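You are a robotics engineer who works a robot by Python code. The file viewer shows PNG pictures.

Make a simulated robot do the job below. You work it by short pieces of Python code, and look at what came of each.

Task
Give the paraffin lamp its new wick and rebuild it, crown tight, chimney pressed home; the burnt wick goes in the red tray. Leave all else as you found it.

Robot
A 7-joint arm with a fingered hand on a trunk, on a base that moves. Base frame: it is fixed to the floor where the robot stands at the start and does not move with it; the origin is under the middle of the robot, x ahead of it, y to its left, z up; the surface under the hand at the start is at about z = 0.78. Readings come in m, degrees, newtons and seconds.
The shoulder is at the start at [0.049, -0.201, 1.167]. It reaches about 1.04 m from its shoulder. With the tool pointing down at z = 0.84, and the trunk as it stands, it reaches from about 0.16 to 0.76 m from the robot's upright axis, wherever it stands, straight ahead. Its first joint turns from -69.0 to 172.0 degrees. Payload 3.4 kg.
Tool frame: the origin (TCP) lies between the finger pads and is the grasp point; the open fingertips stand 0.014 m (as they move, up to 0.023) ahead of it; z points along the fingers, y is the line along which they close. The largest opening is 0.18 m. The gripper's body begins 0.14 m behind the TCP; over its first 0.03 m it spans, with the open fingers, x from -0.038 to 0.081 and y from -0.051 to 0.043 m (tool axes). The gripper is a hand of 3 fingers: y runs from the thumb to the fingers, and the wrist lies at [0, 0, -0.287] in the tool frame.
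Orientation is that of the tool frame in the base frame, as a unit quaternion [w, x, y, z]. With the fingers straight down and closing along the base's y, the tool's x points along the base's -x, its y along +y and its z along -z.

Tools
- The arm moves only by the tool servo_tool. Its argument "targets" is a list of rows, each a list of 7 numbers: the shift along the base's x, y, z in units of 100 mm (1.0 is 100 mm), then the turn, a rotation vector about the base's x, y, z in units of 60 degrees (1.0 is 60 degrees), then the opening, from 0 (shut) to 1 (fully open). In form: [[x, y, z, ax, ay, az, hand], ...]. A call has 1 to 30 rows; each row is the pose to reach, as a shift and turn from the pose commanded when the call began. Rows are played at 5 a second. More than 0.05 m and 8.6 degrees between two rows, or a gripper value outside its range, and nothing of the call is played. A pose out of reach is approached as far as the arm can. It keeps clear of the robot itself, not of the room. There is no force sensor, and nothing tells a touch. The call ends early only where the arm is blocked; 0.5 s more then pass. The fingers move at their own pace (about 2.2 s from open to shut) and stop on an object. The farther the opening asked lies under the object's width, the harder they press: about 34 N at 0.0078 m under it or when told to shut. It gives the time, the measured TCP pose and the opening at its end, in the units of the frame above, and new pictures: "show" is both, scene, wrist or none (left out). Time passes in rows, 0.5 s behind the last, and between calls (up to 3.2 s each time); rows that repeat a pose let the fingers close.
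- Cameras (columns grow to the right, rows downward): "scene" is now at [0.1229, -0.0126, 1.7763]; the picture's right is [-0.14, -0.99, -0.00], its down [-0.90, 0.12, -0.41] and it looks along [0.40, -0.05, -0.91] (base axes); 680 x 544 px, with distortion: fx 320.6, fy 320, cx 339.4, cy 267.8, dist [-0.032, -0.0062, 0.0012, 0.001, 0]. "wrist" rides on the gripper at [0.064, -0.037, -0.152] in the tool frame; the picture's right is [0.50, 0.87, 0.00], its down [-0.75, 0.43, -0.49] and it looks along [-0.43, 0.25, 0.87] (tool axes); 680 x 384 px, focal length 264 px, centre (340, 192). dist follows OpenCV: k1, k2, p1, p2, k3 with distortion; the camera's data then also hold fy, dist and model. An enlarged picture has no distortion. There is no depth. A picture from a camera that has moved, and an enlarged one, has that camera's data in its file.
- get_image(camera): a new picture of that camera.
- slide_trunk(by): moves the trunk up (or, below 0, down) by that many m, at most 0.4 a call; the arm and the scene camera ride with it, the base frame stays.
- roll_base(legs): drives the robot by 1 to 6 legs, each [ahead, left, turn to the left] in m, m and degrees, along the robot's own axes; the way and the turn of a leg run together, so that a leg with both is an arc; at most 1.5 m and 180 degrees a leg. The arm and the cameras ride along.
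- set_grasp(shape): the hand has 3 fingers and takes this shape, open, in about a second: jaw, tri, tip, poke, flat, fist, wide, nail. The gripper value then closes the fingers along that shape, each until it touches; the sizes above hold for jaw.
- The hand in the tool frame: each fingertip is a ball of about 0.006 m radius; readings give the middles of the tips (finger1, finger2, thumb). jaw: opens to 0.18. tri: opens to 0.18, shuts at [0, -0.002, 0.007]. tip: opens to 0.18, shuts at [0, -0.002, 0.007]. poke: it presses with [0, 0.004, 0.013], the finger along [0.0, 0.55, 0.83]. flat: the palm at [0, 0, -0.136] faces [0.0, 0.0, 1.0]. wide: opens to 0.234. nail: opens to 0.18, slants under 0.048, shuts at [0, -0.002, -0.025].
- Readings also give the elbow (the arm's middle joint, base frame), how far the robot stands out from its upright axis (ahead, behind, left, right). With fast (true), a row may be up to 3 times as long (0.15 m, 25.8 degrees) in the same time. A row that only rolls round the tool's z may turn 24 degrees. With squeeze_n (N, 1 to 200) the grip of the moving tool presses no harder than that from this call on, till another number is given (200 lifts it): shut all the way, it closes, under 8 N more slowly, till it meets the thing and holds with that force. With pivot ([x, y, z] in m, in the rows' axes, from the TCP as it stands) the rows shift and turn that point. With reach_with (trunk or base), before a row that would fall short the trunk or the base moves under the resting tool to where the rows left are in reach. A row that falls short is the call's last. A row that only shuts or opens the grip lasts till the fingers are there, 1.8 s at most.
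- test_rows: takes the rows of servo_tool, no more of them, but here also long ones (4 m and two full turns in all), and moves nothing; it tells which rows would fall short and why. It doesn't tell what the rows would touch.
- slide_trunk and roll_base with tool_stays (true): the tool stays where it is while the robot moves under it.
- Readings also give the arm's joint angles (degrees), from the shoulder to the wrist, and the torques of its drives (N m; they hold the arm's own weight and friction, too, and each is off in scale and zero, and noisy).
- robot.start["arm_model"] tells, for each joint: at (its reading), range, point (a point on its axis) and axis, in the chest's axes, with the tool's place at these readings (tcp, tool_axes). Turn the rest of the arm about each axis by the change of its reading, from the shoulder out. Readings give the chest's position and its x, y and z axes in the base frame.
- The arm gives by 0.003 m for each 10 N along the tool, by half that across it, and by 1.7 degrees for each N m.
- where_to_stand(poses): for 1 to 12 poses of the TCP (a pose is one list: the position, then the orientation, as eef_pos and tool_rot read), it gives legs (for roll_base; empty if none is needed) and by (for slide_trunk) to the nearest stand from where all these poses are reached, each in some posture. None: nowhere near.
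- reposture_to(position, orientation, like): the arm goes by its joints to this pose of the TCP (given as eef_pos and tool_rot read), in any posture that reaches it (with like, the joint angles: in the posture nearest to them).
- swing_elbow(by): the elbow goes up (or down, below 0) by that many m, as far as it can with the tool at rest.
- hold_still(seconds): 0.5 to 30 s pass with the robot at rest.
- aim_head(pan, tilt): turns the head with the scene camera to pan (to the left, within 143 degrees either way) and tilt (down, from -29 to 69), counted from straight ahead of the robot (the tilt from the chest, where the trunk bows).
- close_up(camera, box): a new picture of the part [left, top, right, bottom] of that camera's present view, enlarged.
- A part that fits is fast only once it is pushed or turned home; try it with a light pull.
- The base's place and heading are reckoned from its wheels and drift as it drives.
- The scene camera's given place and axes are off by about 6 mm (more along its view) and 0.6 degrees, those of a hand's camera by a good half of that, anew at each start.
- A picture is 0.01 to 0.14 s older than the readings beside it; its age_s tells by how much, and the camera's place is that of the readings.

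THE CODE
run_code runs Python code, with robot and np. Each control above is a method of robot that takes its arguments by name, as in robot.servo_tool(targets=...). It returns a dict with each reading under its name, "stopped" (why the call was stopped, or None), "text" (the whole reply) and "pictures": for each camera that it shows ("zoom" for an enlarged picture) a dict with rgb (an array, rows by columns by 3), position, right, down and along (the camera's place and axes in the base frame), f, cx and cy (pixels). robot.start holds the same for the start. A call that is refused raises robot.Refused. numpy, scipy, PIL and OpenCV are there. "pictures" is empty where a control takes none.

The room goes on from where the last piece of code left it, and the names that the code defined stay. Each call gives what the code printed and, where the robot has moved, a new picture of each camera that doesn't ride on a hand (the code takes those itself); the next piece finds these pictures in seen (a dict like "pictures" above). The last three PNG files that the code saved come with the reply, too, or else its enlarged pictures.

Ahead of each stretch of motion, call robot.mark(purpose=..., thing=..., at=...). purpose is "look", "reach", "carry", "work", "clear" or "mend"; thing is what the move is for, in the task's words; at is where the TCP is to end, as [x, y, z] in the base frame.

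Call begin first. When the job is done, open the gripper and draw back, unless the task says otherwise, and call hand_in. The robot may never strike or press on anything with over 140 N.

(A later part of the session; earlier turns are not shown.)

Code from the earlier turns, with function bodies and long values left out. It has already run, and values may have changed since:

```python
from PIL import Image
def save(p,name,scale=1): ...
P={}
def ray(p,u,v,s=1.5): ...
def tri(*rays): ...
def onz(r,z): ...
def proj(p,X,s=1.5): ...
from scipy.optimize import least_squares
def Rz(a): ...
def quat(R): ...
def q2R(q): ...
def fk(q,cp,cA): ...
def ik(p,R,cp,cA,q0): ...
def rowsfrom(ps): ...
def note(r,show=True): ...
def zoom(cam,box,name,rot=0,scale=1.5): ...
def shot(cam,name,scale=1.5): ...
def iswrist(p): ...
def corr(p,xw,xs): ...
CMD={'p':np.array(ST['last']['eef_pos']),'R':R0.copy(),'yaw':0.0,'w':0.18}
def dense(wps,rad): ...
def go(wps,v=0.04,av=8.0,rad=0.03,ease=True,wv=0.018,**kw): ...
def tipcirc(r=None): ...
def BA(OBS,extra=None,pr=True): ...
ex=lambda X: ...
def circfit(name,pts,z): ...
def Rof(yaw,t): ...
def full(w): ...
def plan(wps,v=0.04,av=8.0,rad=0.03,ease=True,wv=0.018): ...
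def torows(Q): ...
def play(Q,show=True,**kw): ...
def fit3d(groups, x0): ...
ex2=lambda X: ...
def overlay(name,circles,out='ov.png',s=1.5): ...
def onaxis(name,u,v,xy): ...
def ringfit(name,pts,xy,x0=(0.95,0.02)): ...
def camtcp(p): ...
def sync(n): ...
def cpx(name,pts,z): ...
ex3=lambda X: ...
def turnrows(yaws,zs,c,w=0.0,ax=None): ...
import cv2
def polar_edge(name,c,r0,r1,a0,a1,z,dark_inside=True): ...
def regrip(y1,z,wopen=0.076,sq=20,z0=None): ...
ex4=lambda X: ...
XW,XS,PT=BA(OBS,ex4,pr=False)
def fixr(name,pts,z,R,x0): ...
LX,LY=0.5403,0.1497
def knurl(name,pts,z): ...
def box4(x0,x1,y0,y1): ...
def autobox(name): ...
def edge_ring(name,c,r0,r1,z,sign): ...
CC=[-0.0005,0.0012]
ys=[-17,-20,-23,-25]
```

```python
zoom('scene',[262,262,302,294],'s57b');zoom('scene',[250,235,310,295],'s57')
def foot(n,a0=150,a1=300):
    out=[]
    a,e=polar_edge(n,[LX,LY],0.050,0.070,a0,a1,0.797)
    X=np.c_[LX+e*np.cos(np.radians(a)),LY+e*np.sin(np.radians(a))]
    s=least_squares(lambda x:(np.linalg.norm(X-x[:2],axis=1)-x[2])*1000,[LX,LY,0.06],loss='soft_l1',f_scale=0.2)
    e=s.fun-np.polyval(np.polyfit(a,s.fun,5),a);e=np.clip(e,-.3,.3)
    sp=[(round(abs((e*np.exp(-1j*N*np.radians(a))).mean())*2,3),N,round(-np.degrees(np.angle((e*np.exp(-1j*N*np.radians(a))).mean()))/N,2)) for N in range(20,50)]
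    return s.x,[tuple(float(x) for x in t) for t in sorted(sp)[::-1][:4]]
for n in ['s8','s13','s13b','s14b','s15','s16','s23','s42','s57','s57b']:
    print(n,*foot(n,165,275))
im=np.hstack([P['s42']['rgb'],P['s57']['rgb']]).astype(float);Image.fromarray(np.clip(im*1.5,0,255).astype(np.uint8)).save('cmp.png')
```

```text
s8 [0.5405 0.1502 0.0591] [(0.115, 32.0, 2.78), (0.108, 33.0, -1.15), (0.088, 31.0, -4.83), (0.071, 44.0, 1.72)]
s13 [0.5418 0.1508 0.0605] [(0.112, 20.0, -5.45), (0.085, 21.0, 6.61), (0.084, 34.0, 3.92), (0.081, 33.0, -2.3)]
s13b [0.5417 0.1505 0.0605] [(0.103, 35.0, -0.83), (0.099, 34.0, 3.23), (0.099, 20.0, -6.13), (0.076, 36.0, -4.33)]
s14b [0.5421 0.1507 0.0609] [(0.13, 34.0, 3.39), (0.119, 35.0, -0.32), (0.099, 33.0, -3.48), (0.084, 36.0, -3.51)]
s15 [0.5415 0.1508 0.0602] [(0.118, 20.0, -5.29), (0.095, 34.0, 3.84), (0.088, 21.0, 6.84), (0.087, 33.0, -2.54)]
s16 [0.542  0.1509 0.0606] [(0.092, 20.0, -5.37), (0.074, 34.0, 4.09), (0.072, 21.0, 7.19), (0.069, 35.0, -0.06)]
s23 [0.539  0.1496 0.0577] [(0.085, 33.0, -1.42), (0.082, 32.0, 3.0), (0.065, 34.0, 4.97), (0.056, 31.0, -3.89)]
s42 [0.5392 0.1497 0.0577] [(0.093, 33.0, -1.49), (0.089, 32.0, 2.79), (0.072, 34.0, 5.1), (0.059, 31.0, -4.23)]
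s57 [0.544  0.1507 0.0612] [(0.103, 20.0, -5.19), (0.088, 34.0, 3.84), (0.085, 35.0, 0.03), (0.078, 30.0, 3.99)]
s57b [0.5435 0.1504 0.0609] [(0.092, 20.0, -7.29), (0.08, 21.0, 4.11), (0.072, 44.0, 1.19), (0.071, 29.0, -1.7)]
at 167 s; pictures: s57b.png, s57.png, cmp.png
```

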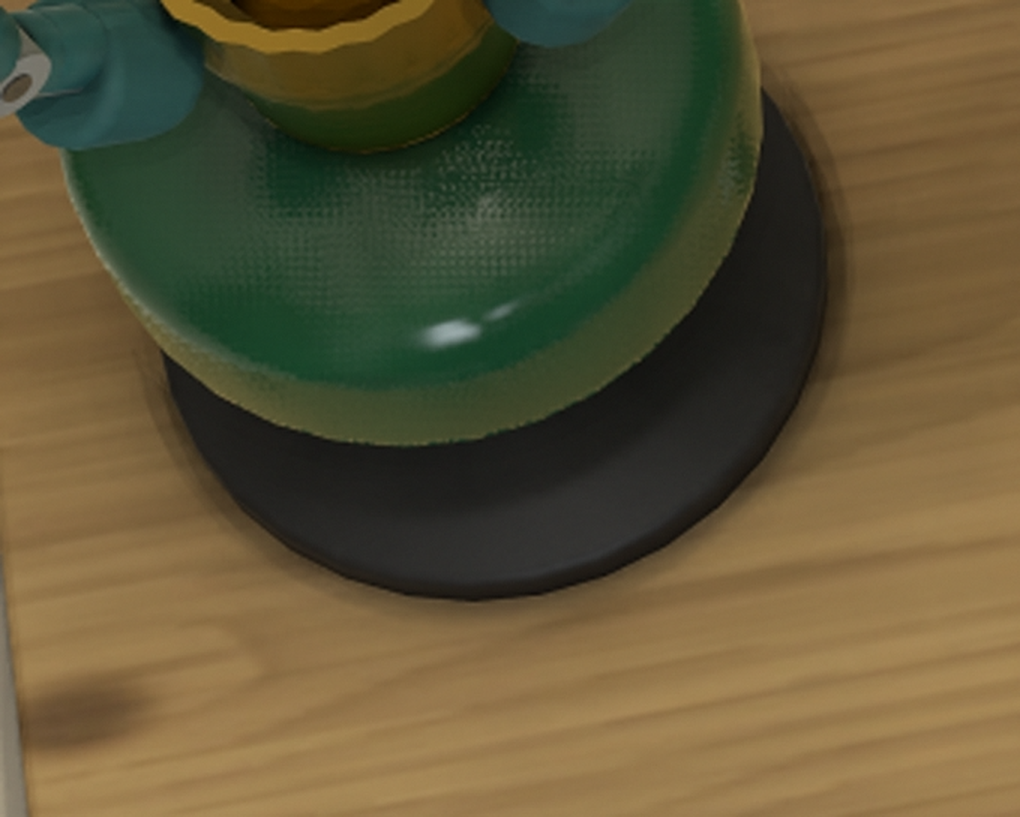

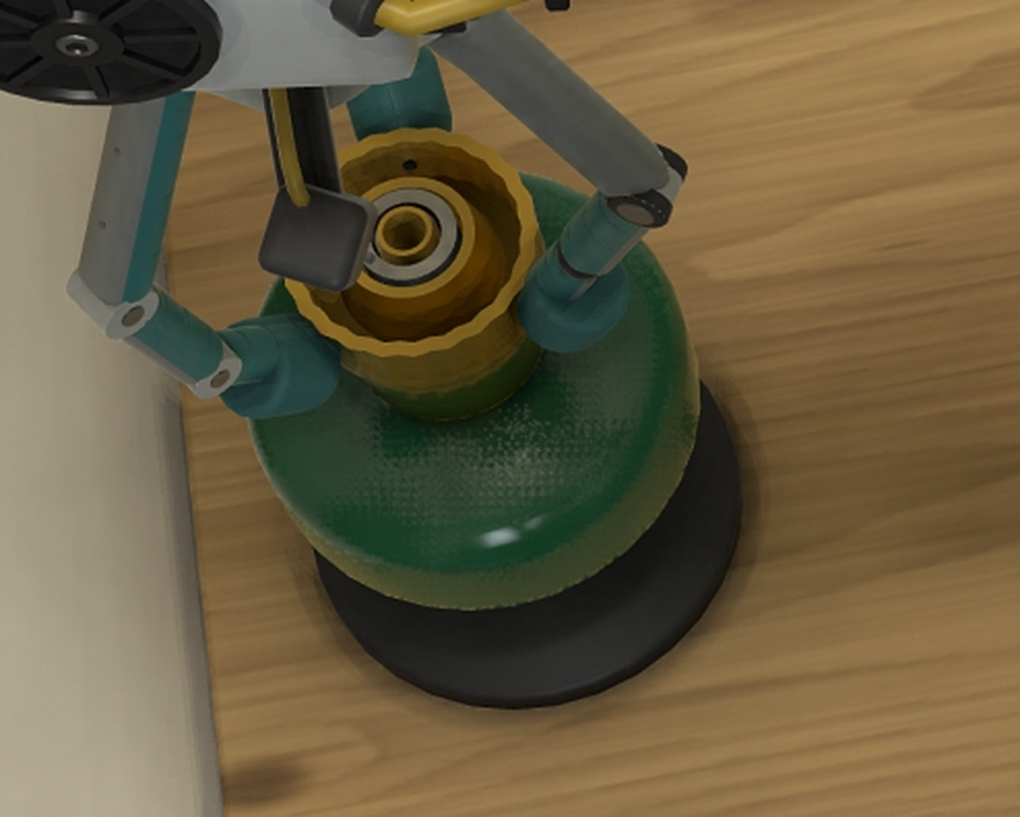

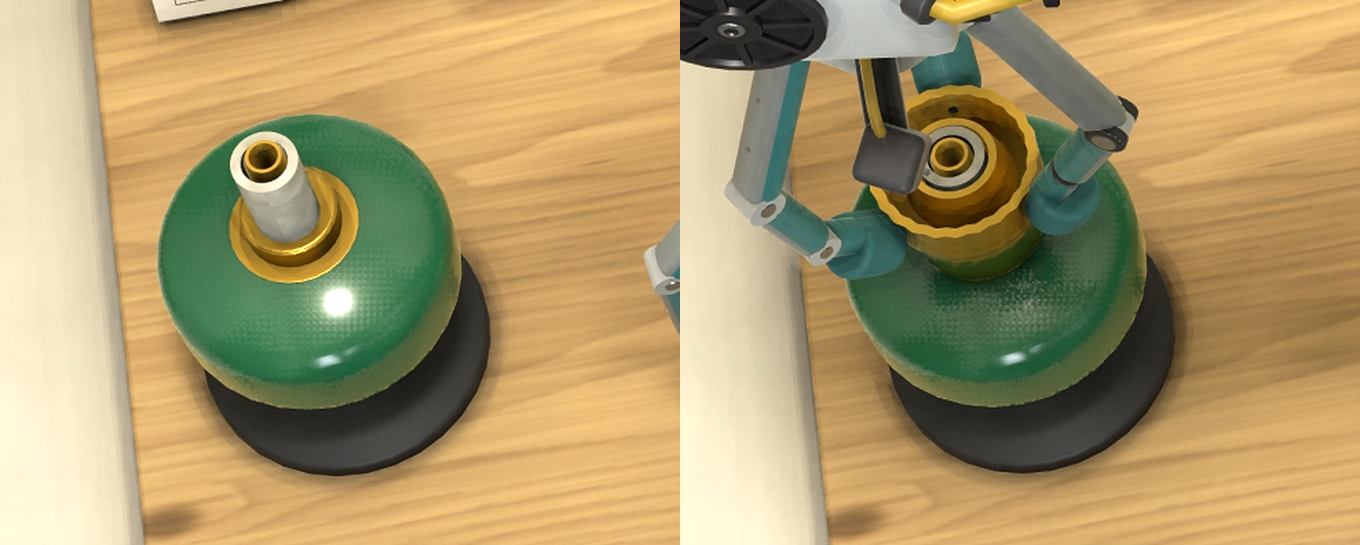

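```python
c=CMD['p'].copy()
robot.mark(purpose='clear',thing='crown',at=[c[0],c[1],1.0])
r=play([[c[0],c[1],c[2],-25,0.076]])
zoom('wrist',[280,115,400,225],'w58');sync('w58');print(P['w58']['eef'])
n='w58';k=circfit(n,autobox(n),0.958)[0];print(k,knurl(n,autobox(n),0.958),edge_ring(n,k,0.0145,0.0175,0.9607,-1))
zoom('scene',[250,235,310,295],'s58')
```

```text
t 168.0 stop None p [0.5387, 0.1493, 0.9555] q [-0.001, 0.215, 0.977, 0.003] w 0.0755
 tips [[0.0377, 0.0226, 0.0072], [-0.0379, 0.0216, 0.0078], [0.0002, -0.0435, 0.0073]] 
 J [85.7, 4.3, -87.0, 90.4, 84.3, -92.3, 20.7] tq [25.84, -1.41, 11.87, 0.94, -0.79, 0.04, -0.05] base [0.002, -0.0021, 0.2] chest [0.0115, -0.0031, 1.2668]
 cmd [0.5393 0.1488 0.9553] -25.0 err mm [-0.6397  0.4763  0.2   ] rot err [0.3603 0.0375 0.1784]
[0.5387 0.1491 0.9548]
[0.5416 0.1495 0.958 ] [ 0.25 24.    0.03] [(0.0127, 40.0, 1.47), (0.0078, 39.0, 1.23)]
at 168 s; pictures: scene, w58.png, s58.png
```

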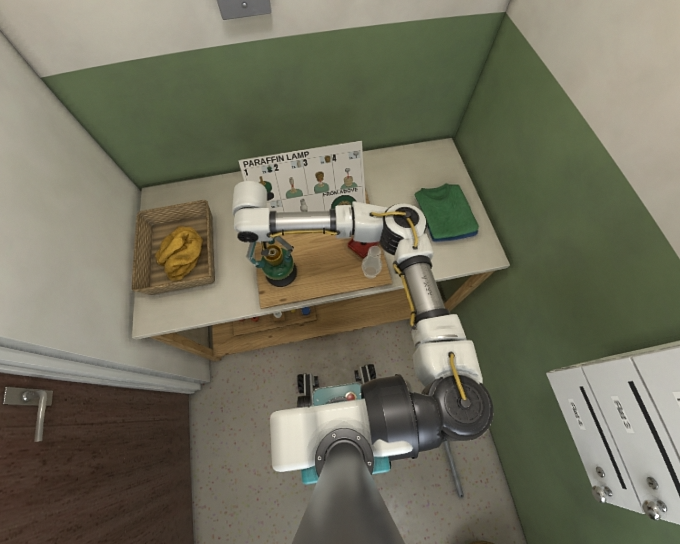

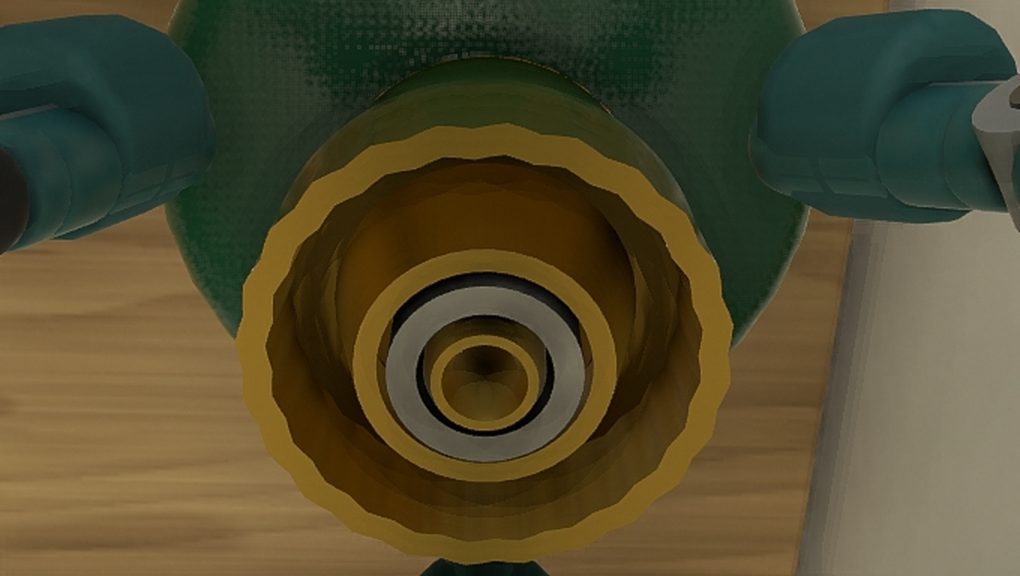

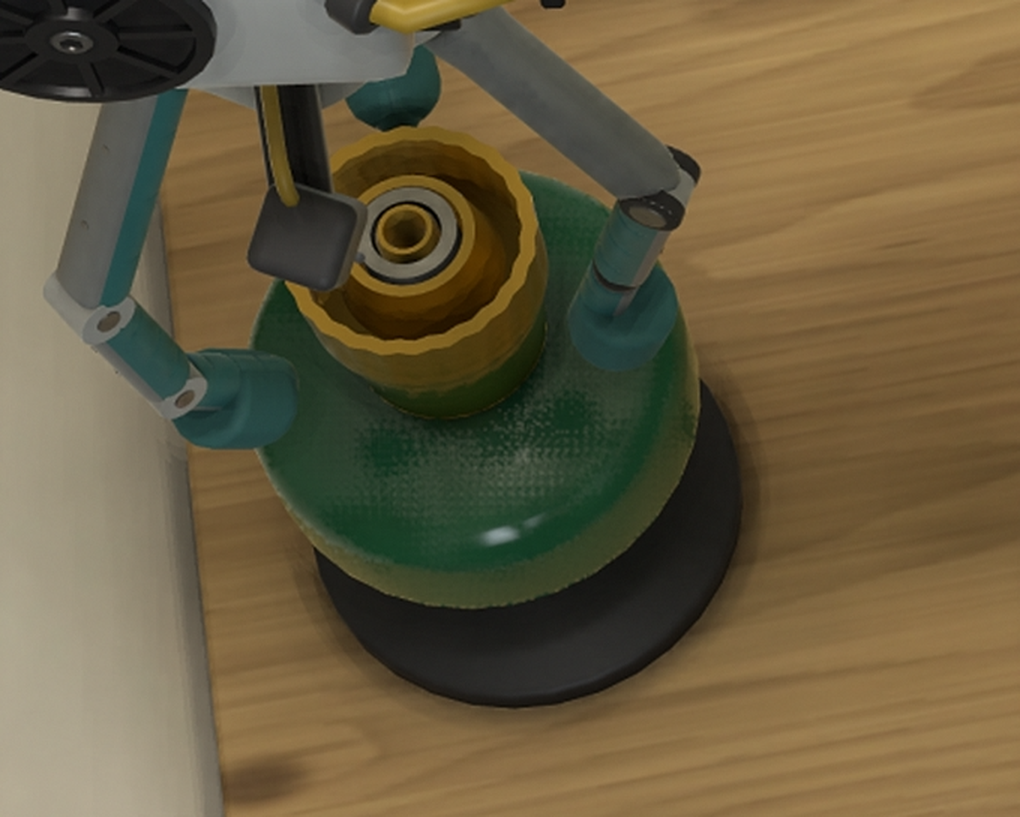

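```python
LX,LY=0.5418,0.1501
SX,SY=0.6223,-0.1686
c=CMD['p'].copy()
robot.mark(purpose='reach',thing='spreader',at=[SX,SY,0.855])
Q=plan([[c[0],c[1],1.005,-25,0.076],[0.60,-0.02,0.99,-5,0.055],[SX,SY,0.93,0,0.046],[SX,SY,0.876,0,0.046]],v=0.04,rad=[0.018,0.06,0.03])
r=play(Q)
zoom('wrist',[280,100,400,210],'w59');sync('w59');print(P['w59']['eef'])
zoom('scene',[250,235,310,295],'s59')
```

```text
t 171.2 stop None p [0.6209, -0.1708, 0.8764] q [-0.002, 0.001, 1.0, 0.003] w 0.0455
 tips [[0.0249, 0.0141, 0.0063], [-0.0247, 0.0159, 0.0073], [-0.0006, -0.0291, 0.0066]] 
 J [79.9, 37.8, -88.8, 94.4, 80.6, -84.9, -32.8] tq [24.92, 0.65, 11.54, 0.81, -0.69, 0.03, 0.06] base [0.002, -0.0021, 0.2] chest [0.0119, -0.0052, 1.2666]
 cmd [ 0.6223 -0.1686  0.876 ] 0.0 err mm [-1.4 -2.2  0.4] rot err [ 0.3438  0.2292 -0.1146]
[ 0.6224 -0.1713  0.8755]
at 171 s; pictures: scene, w59.png, s59.png
```

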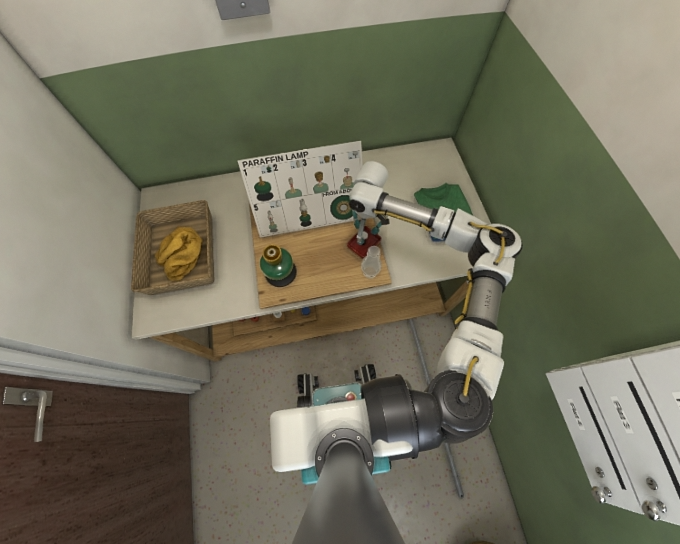

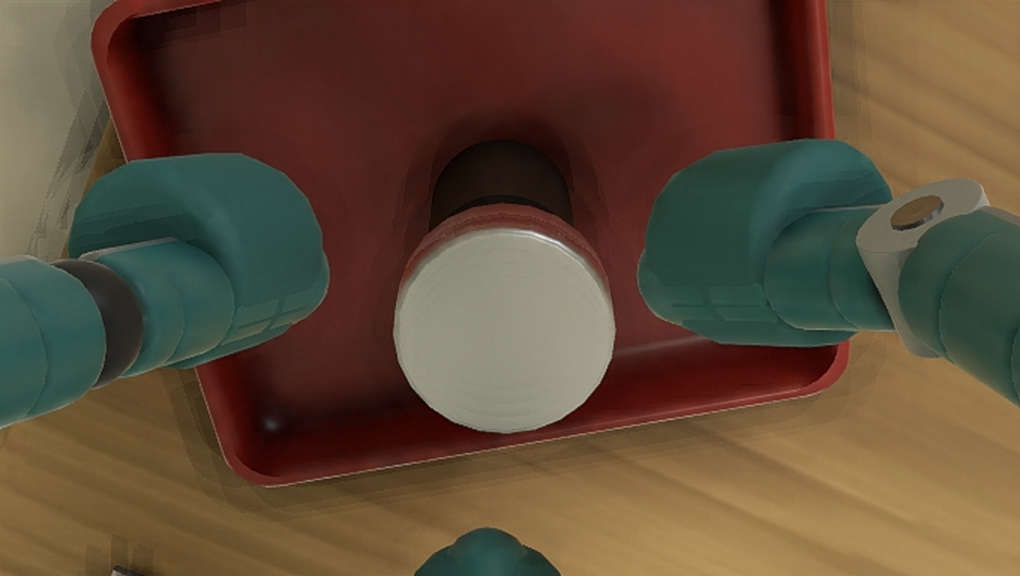

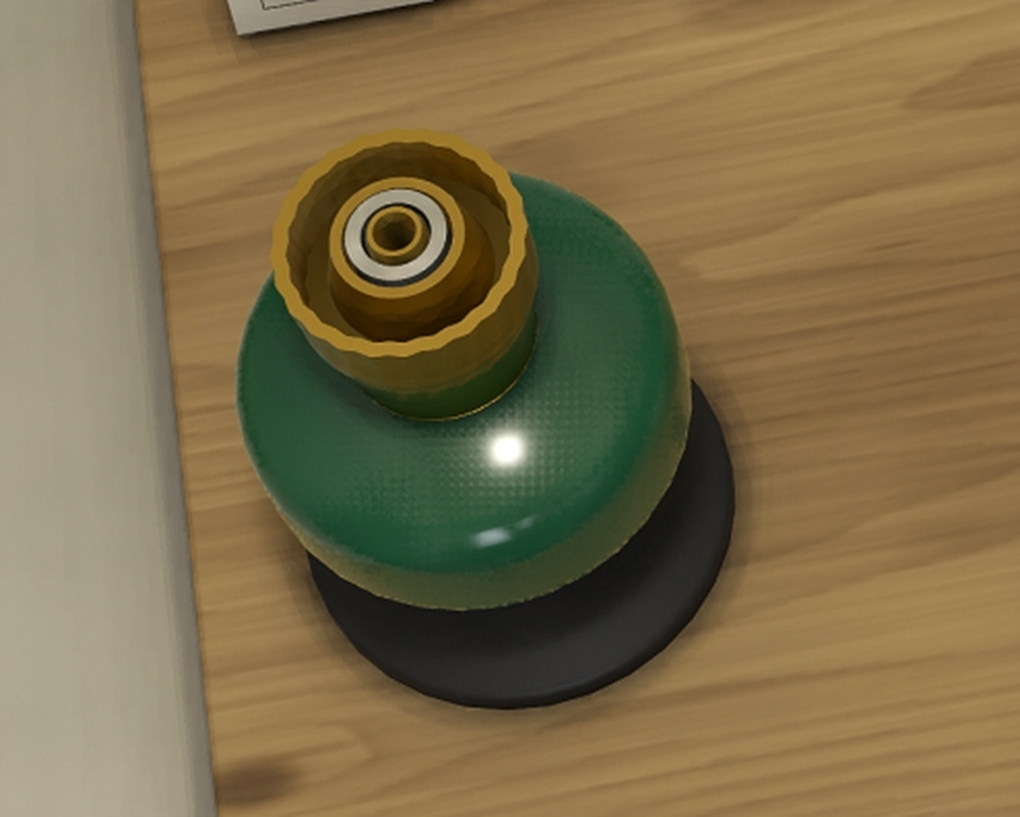

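```python
e=P['w59']['eef']
h=circfit('w59',[(393,330),(616,330),(505,228),(505,433)],0.8525);print(h,h[0]-e)
d=(h[0]-e)[:2]
CMD['p']=np.array([SX-d[0],SY-d[1],0.876]);CMD['t']=np.array([0.3,0.2])
sx,sy=SX,SY-0.0005
Q=plan([[sx,sy,0.864,0,0.043,0,0],[sx,sy,0.8545,0,0.038,0,0]],v=0.01,rad=0.004)
Q=np.vstack([Q,[sx,sy,0.8545,0,0,0,0]])
r=play(Q,squeeze_n=6)
print(tipcirc())
zoom('wrist',[280,110,400,225],'w60');sync('w60');print(P['w60']['eef'])
```

```text
(array([ 0.6215, -0.1692,  0.8525]), np.float64(0.0152), array([ 0.,  0., -0., -0.])) [-0.0009  0.0021 -0.023 ]
t 173.7 stop None p [0.6206, -0.1681, 0.8529] q [0.001, 0.002, 1.0, -0.002] w 0.0279
 tips [[0.0168, 0.01, 0.0066], [-0.0171, 0.0103, 0.0064], [0.0004, -0.0189, 0.0076]] 
 J [78.1, 37.1, -89.7, 94.1, 78.3, -83.2, -32.1] tq [26.35, 0.8, 10.98, 0.54, -0.71, 0.01, -0.09] base [0.002, -0.0021, 0.2] chest [0.0119, -0.005, 1.2666]
 cmd [ 0.6223 -0.1691  0.8545] 0.0 err mm [-1.7  1.  -1.6] rot err [-0.2292 -0.1146 -0.2292]
(array([-0.0002,  0.0006,  0.0069]), np.float64(0.019473890477464124), array([ 0.6209, -0.1676,  0.846 ]))
[ 0.6204 -0.1687  0.8532]
at 174 s; pictures: scene, w60.png
```

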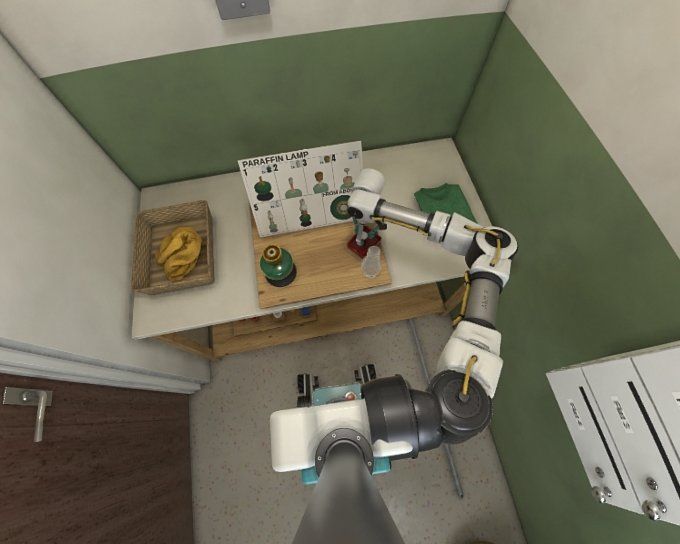

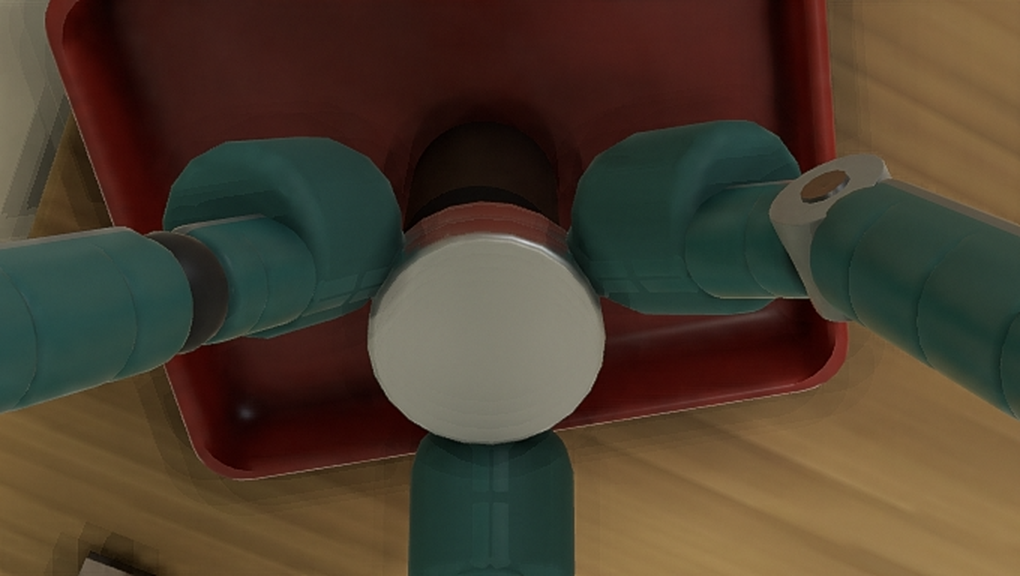

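```python
CMD['w']=0.0
robot.mark(purpose='carry',thing='spreader',at=[LX,LY,0.982])
c=CMD['p'].copy()
Q1=np.array([[c[0],c[1],z,0,0,0,0] for z in [0.860,0.871,0.887,0.905]])
CMD['p']=Q1[-1,:3].copy()
Q2=plan([[c[0],c[1],0.94,0,0],[0.575,0.03,1.04,0,0],[LX,LY-0.001,1.042,0,0],[LX,LY-0.001,1.026,0,0]],v=0.038,rad=[0.03,0.06,0.013])
CMD['p']=c
r=play(np.vstack([Q1,Q2]))
zoom('wrist',[290,105,390,215],'w61');sync('w61');print(P['w61']['eef'])
zoom('scene',[248,222,298,272],'s61')
```

```text
t 177.5 stop None p [0.5405, 0.1507, 1.0269] q [0.0, 0.002, 1.0, -0.002] w 0.0282
 tips [[0.0168, 0.01, 0.0066], [-0.0171, 0.0103, 0.0064], [0.0004, -0.0189, 0.0076]] 
 J [91.5, 3.3, -83.4, 89.3, 89.7, -96.9, -3.7] tq [24.58, 0.21, 11.75, -0.13, -0.73, 0.18, -0.03] base [0.002, -0.0022, 0.2] chest [0.0114, -0.0013, 1.2689]
 cmd [0.5418 0.1491 1.026 ] 0.0 err mm [-1.3  1.6  0.9] rot err [-0.2292  0.     -0.2292]
[0.5401 0.1517 1.0259]
at 177 s; pictures: scene, w61.png, s61.png
```

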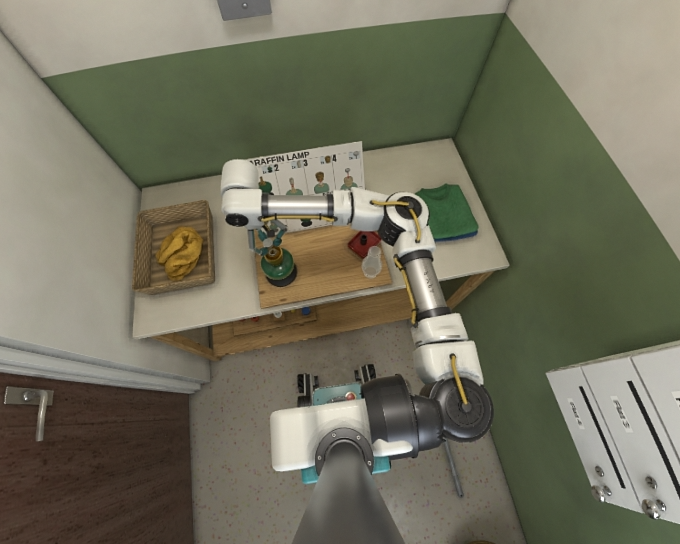

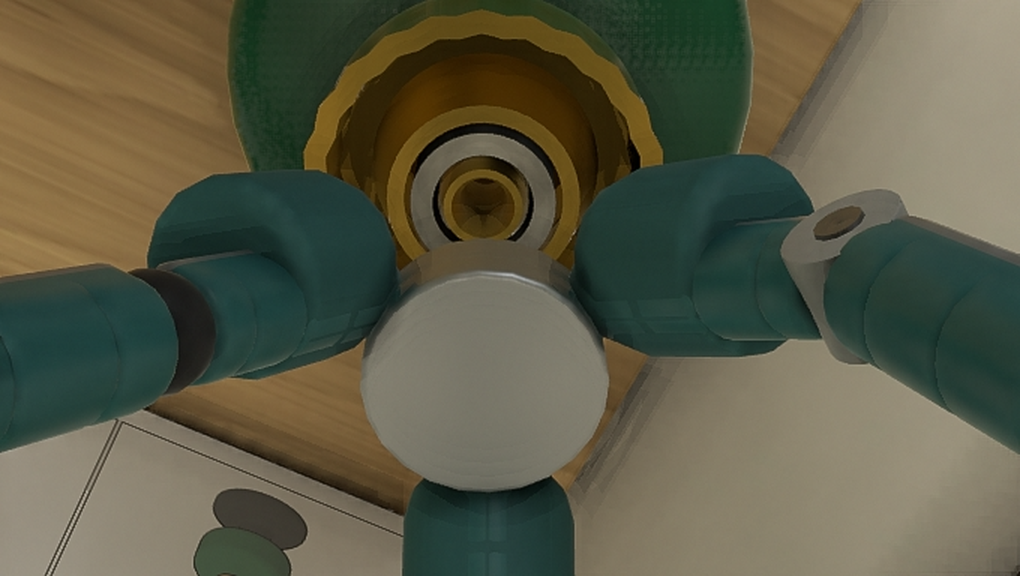

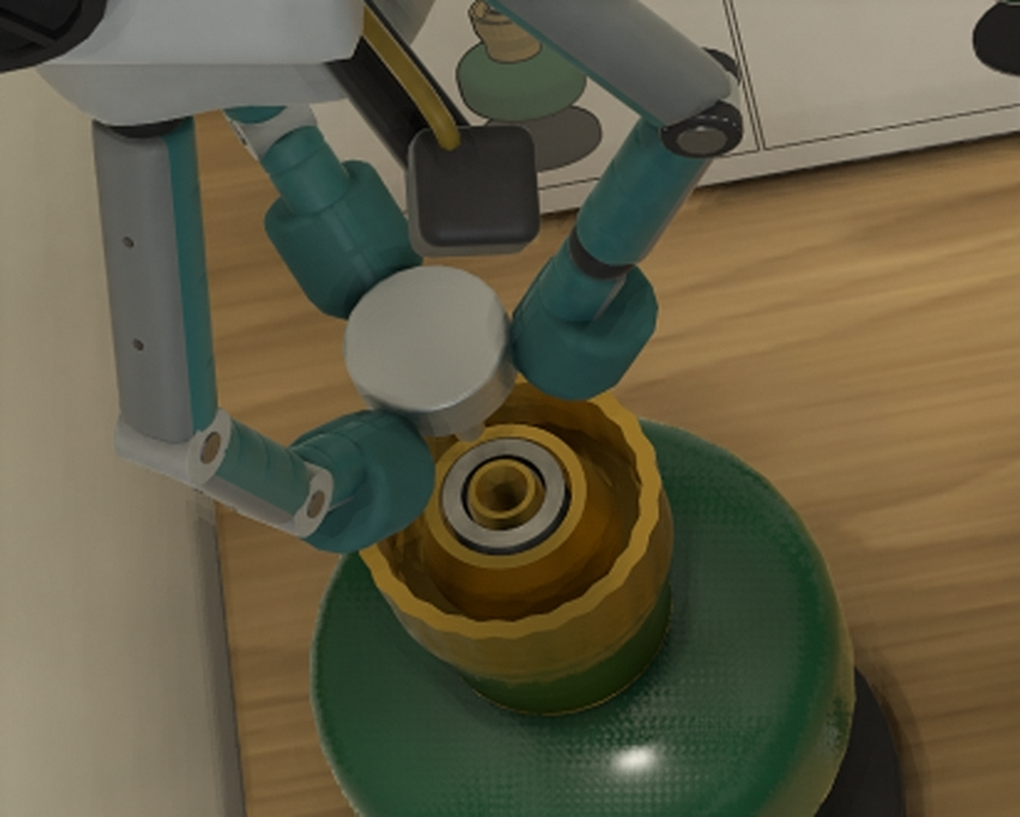

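```python
e=P['w61']['eef']
h=circfit('w61',box4(360,609,272,492),e[2]-0.001);t=circfit('w61',box4(443,524,168,244),0.9648)
print(h,t,t[0]-h[0])
print('cone',circfit('w61',[(386,200),(582,200),(484,105),(415,133),(553,133)],0.9607))
print('tip z',onaxis('s61',470,427,h[0][:2]),'head z',onaxis('s61',428,339,h[0][:2]),'tube z',onaxis('s61',501,489,t[0][:2]))
d=(t[0]-h[0])[:2]
c=CMD['p'].copy();x,y=c[:2]+d
r=play([[x,y,z,0,0] for z in [1.022,1.016,1.010,1.005,1.001,0.997]])
zoom('wrist',[290,105,390,215],'w62');sync('w62');print(P['w62']['eef'])
zoom('scene',[248,222,298,272],'s62')
```

```text
(array([0.542 , 0.1527, 1.0249]), np.float64(0.0153), array([ 0.0001,  0.0001, -0.0001, -0.0001])) (array([0.5407, 0.1505, 0.9648]), np.float64(0.0064), array([ 0.0001,  0.0001, -0.0001, -0.0001])) [-0.0013 -0.0022 -0.0601]
cone (array([0.5414, 0.1509, 0.9607]), np.float64(0.016), array([ 0.    , -0.    ,  0.0001, -0.0001,  0.    ]))
tip z (np.float64(0.9879234599049097), np.float64(0.001883780064798916)) head z (np.float64(1.0240818228189692), np.float64(0.0014196267242546452)) tube z (np.float64(0.9640861624724019), np.float64(0.000828972895686271))
t 179.1 stop None p [0.5396, 0.1484, 0.9958] q [0.001, 0.002, 1.0, -0.002] w 0.0282
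 tips [[0.0164, 0.01, 0.007], [-0.0186, 0.0098, 0.0067], [0.0004, -0.0189, 0.0076]] 
 J [89.7, 4.1, -86.0, 90.5, 88.0, -94.2, -3.4] tq [25.44, 0.59, 11.84, 0.58, -0.78, -0.01, 0.0] base [0.002, -0.0021, 0.2] chest [0.0116, -0.0014, 1.2686]
 cmd [0.5405 0.1469 0.997 ] 0.0 err mm [-0.9345  1.4531 -1.2   ] rot err [-0.2292 -0.1146 -0.2292]
[0.5394 0.1479 0.9936]
at 179 s; pictures: scene, w62.png, s62.png
```

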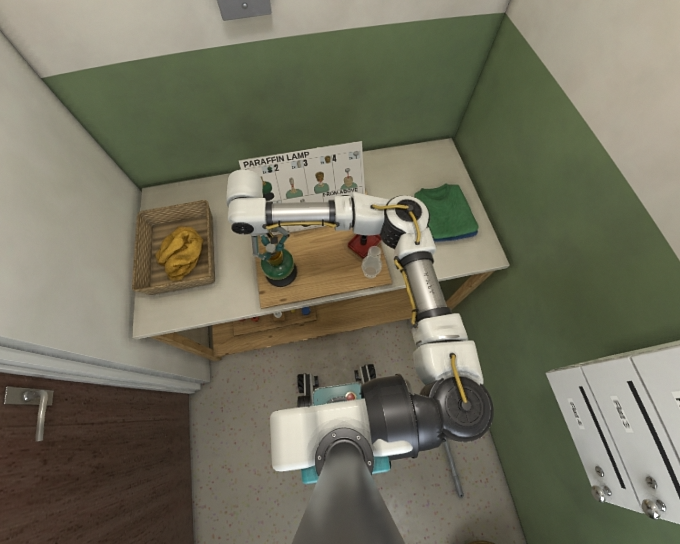

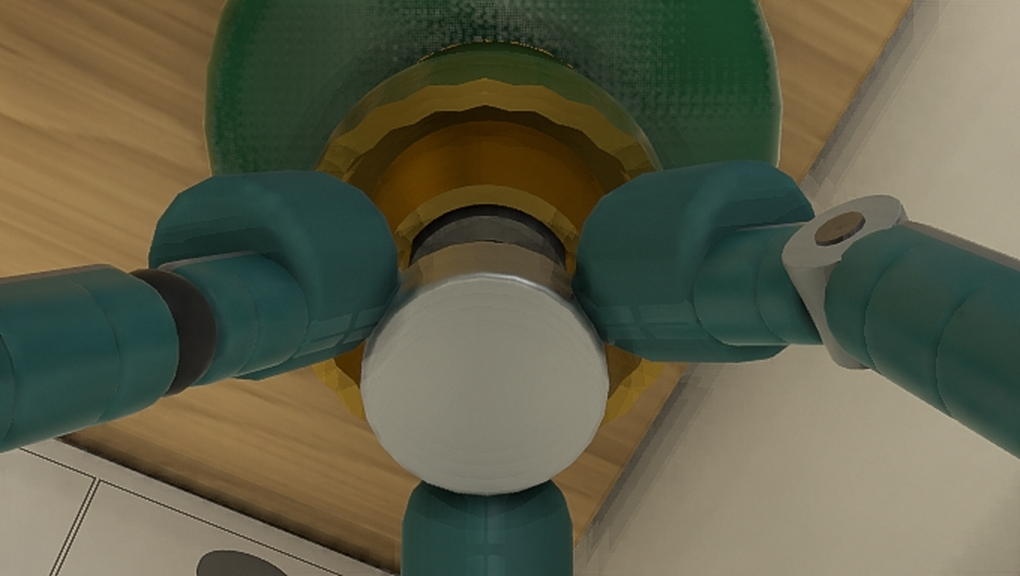

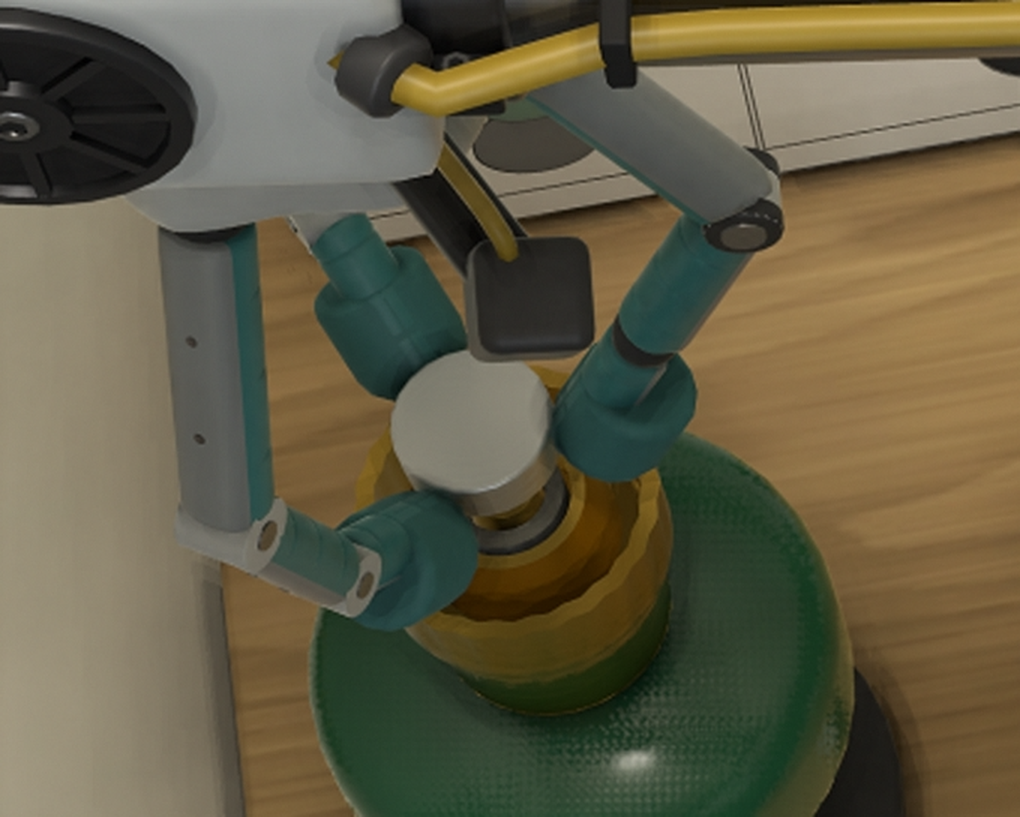

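```python
c=CMD['p'].copy()
r=play([[c[0]+0.0002,c[1]+0.0002,z,0,0] for z in [0.993,0.988,0.984,0.982,0.981]])
print(tipcirc())
zoom('wrist',[280,125,400,225],'w63');sync('w63');print(P['w63']['eef'])
```

```text
t 180.7 stop None p [0.5384, 0.1487, 0.9808] q [0.001, 0.002, 1.0, -0.002] w 0.0271
 tips [[0.0164, 0.01, 0.007], [-0.0186, 0.0098, 0.0067], [0.0004, -0.0189, 0.0076]] 
 J [88.5, 4.1, -86.8, 90.5, 86.8, -93.2, -3.5] tq [23.96, -0.71, 10.45, 0.68, -0.28, -0.05, -0.13] base [0.002, -0.0021, 0.2] chest [0.0113, -0.0015, 1.2687]
 cmd [0.5407 0.1471 0.981 ] 0.0 err mm [-2.3345  1.5531 -0.2   ] rot err [-0.2292 -0.1146 -0.2292]
(array([-0.001 ,  0.0008,  0.0071]), np.float64(0.01973385359358688), array([0.5395, 0.1494, 0.9737]))
[0.5388 0.149  0.9807]
at 181 s; pictures: scene, w63.png
```

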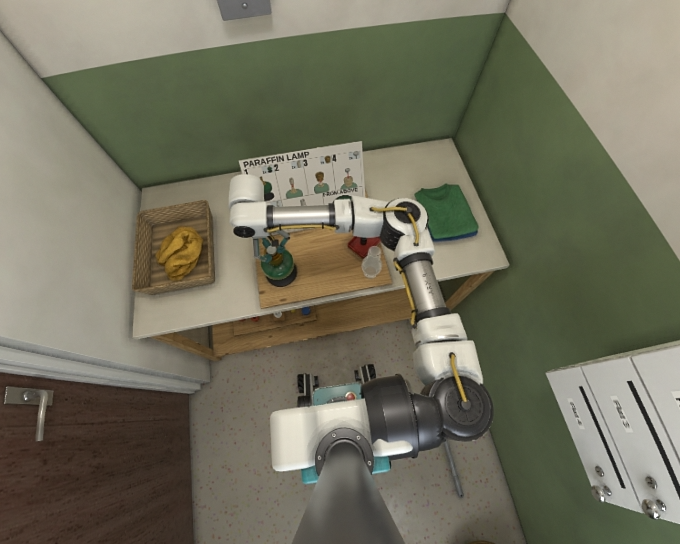

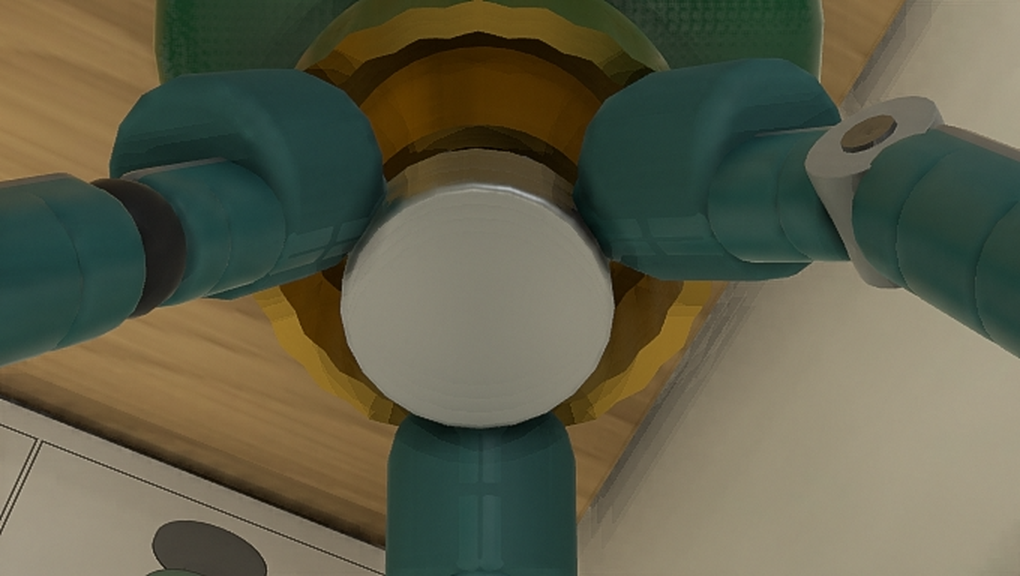

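```python
c=CMD['p'].copy()
robot.mark(purpose='clear',thing='spreader',at=[c[0],c[1],1.02])
r=play([[c[0],c[1],c[2],0,0.044]],show=False)
zoom('wrist',[280,115,400,225],'w64');sync('w64')
ch=circfit('s7',box4(433,551,328,432),0.9625)[0];print(ch)
CX,CY=ch[:2]
robot.mark(purpose='reach',thing='chimney',at=[CX,CY,0.95])
Q=plan([[c[0],c[1],1.025,0,0.05],[CX,CY,1.02,0,0.068],[CX,CY,0.988,0,0.068]],v=0.04,rad=[0.022,0.025])
r=play(Q)
zoom('wrist',[285,95,395,215],'w65');sync('w65');print(P['w65']['eef'])
zoom('wrist',[510,280,660,384],'w65_lamp');sync('w65_lamp')
```

```text
[ 0.4985 -0.1743  0.9625]
t 185.8 stop None p [0.4964, -0.1749, 0.986] q [0.0, 0.002, 1.0, -0.002] w 0.0676
 tips [[0.0328, 0.0204, 0.0068], [-0.0336, 0.0198, 0.0074], [0.0, -0.0398, 0.0072]] 
 J [87.2, 50.7, -83.7, 123.9, 89.1, -94.4, -16.8] tq [20.9, 0.52, 11.71, -0.08, -0.69, 0.11, -0.05] base [0.002, -0.0021, 0.2] chest [0.0117, -0.0054, 1.267]
 cmd [ 0.4985 -0.1743  0.988 ] 0.0 err mm [-2.1446 -0.5552 -2.    ] rot err [-0.2292  0.     -0.2292]
[ 0.4968 -0.174   0.9868]
at 186 s; pictures: scene, w64.png, w65.png, w65_lamp.png
```

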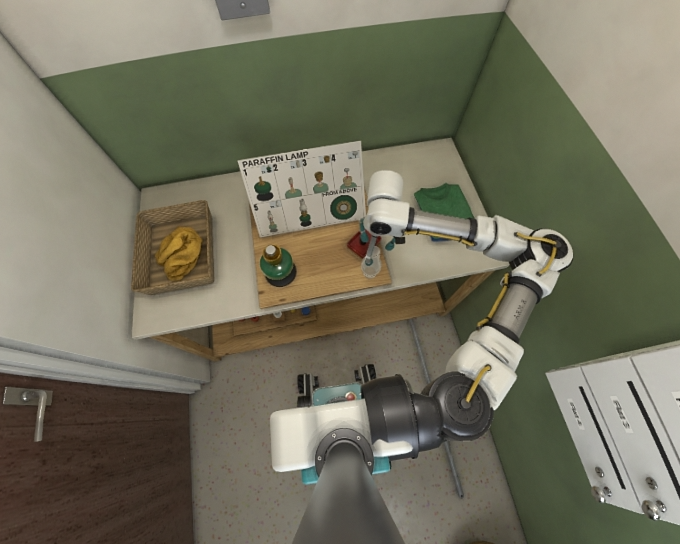

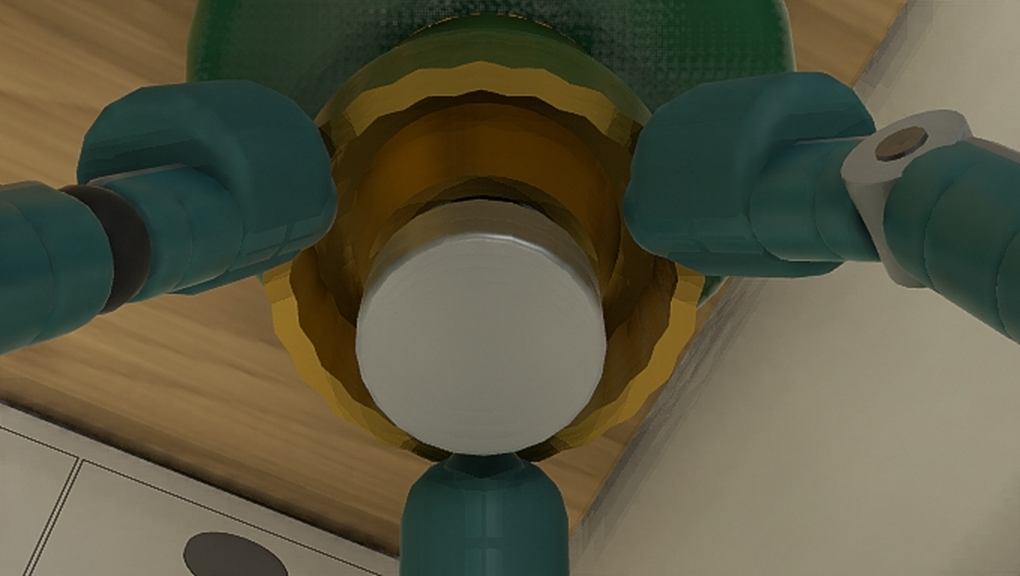

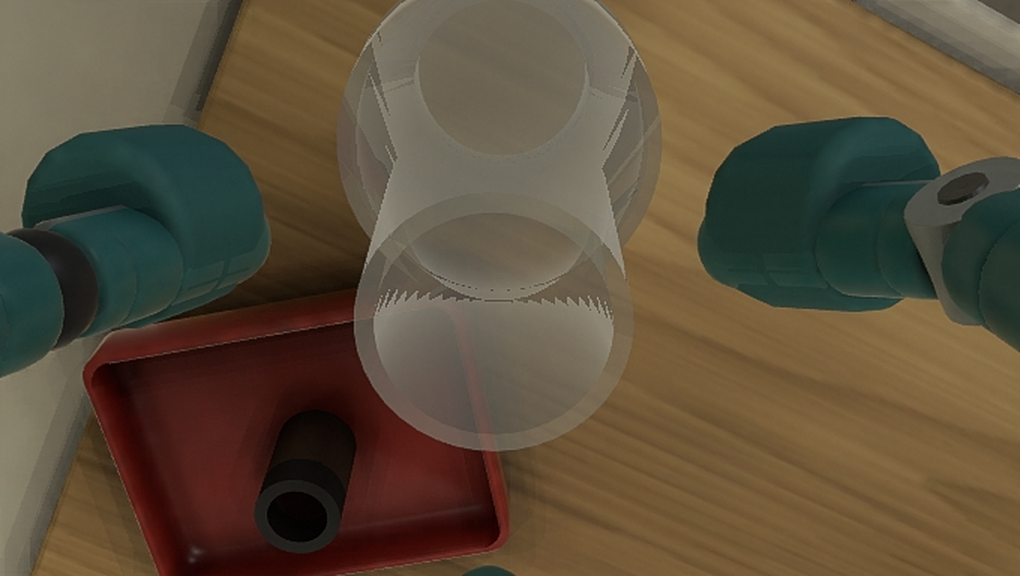

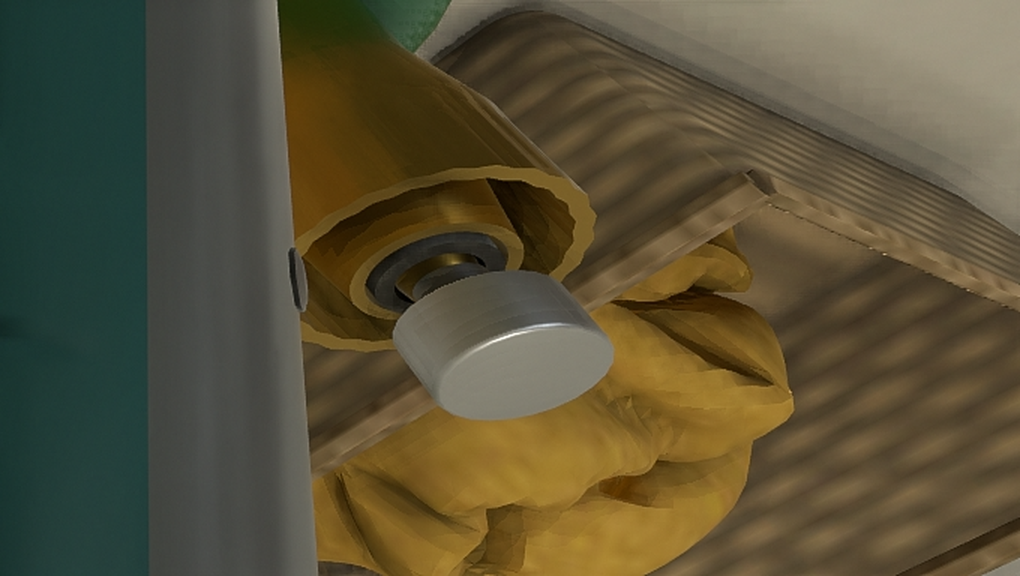

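```python
ax=np.array([0.541,0.150])
print('head top',ringfit('w65_lamp',[(438,395),(480,345),(565,323),(613,352),(570,400),(490,420)],ax),'crown',ringfit('w65_lamp',[(330,215),(400,182),(490,166),(570,180),(597,218),(578,262),(310,340),(370,351)],ax))
e=P['w65']['eef']
t=circfit('w65',box4(355,634,192,451),0.9625);print(t,t[0]-e)
b=circfit('w65',[(415,75),(437,128),(498,156),(563,127),(588,68)],0.794);print(b)
d=(t[0]-e)[:2]
CMD['p']=np.array([CX-d[0],CY-d[1],e[2]]);CMD['t']=np.array([-0.15,0.0])
cx,cy=CX,CY-0.0005
Q=plan([[cx,cy,0.97,0,0.06,0,0],[cx,cy,0.949,0,0.05,0,0]],v=0.016,rad=0.004)
Q=np.vstack([Q,[cx,cy,0.949,0,0,0,0]])
r=play(Q,squeeze_n=10)
print(tipcirc())
zoom('wrist',[270,90,410,240],'w66');sync('w66');print(P['w66']['eef'])
```

```text
head top (array([0.9794, 0.0152]), array([-1.1, -0.2,  1. ,  0.3,  0.3, -0.3])) crown (array([0.9571, 0.0299]), array([-0. , -0. , -0.1,  0.3,  0.3, -0.3, -0.3,  0.2]))
(array([ 0.4974, -0.173 ,  0.9625]), np.float64(0.021), array([-0., -0.,  0.,  0.])) [ 0.0006  0.001  -0.0243]
(array([ 0.4962, -0.1743,  0.794 ]), np.float64(0.023), array([-0.0002,  0.0002,  0.0001, -0.0003,  0.0002]))
t 188.0 stop None p [0.4979, -0.1728, 0.9487] q [0.001, 0.002, 1.0, -0.002] w 0.0371
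 tips [[0.0218, 0.0129, 0.0066], [-0.02, 0.0123, 0.0075], [-0.0004, -0.0251, 0.0072]] 
 J [83.7, 50.3, -85.7, 123.5, 84.6, -91.7, -16.9] tq [21.4, 0.4, 12.08, 0.33, -0.73, 0.1, -0.08] base [0.002, -0.0021, 0.2] chest [0.0117, -0.0054, 1.267]
 cmd [ 0.4985 -0.1748  0.949 ] 0.0 err mm [-0.6446  2.0448 -0.3   ] rot err [-0.2292 -0.1146 -0.2292]
(array([ 0.0011, -0.0005,  0.0071]), np.float64(0.024660461885314046), array([ 0.4968, -0.1733,  0.9416]))
[ 0.4984 -0.1722  0.9488]
at 188 s; pictures: scene, w66.png
```

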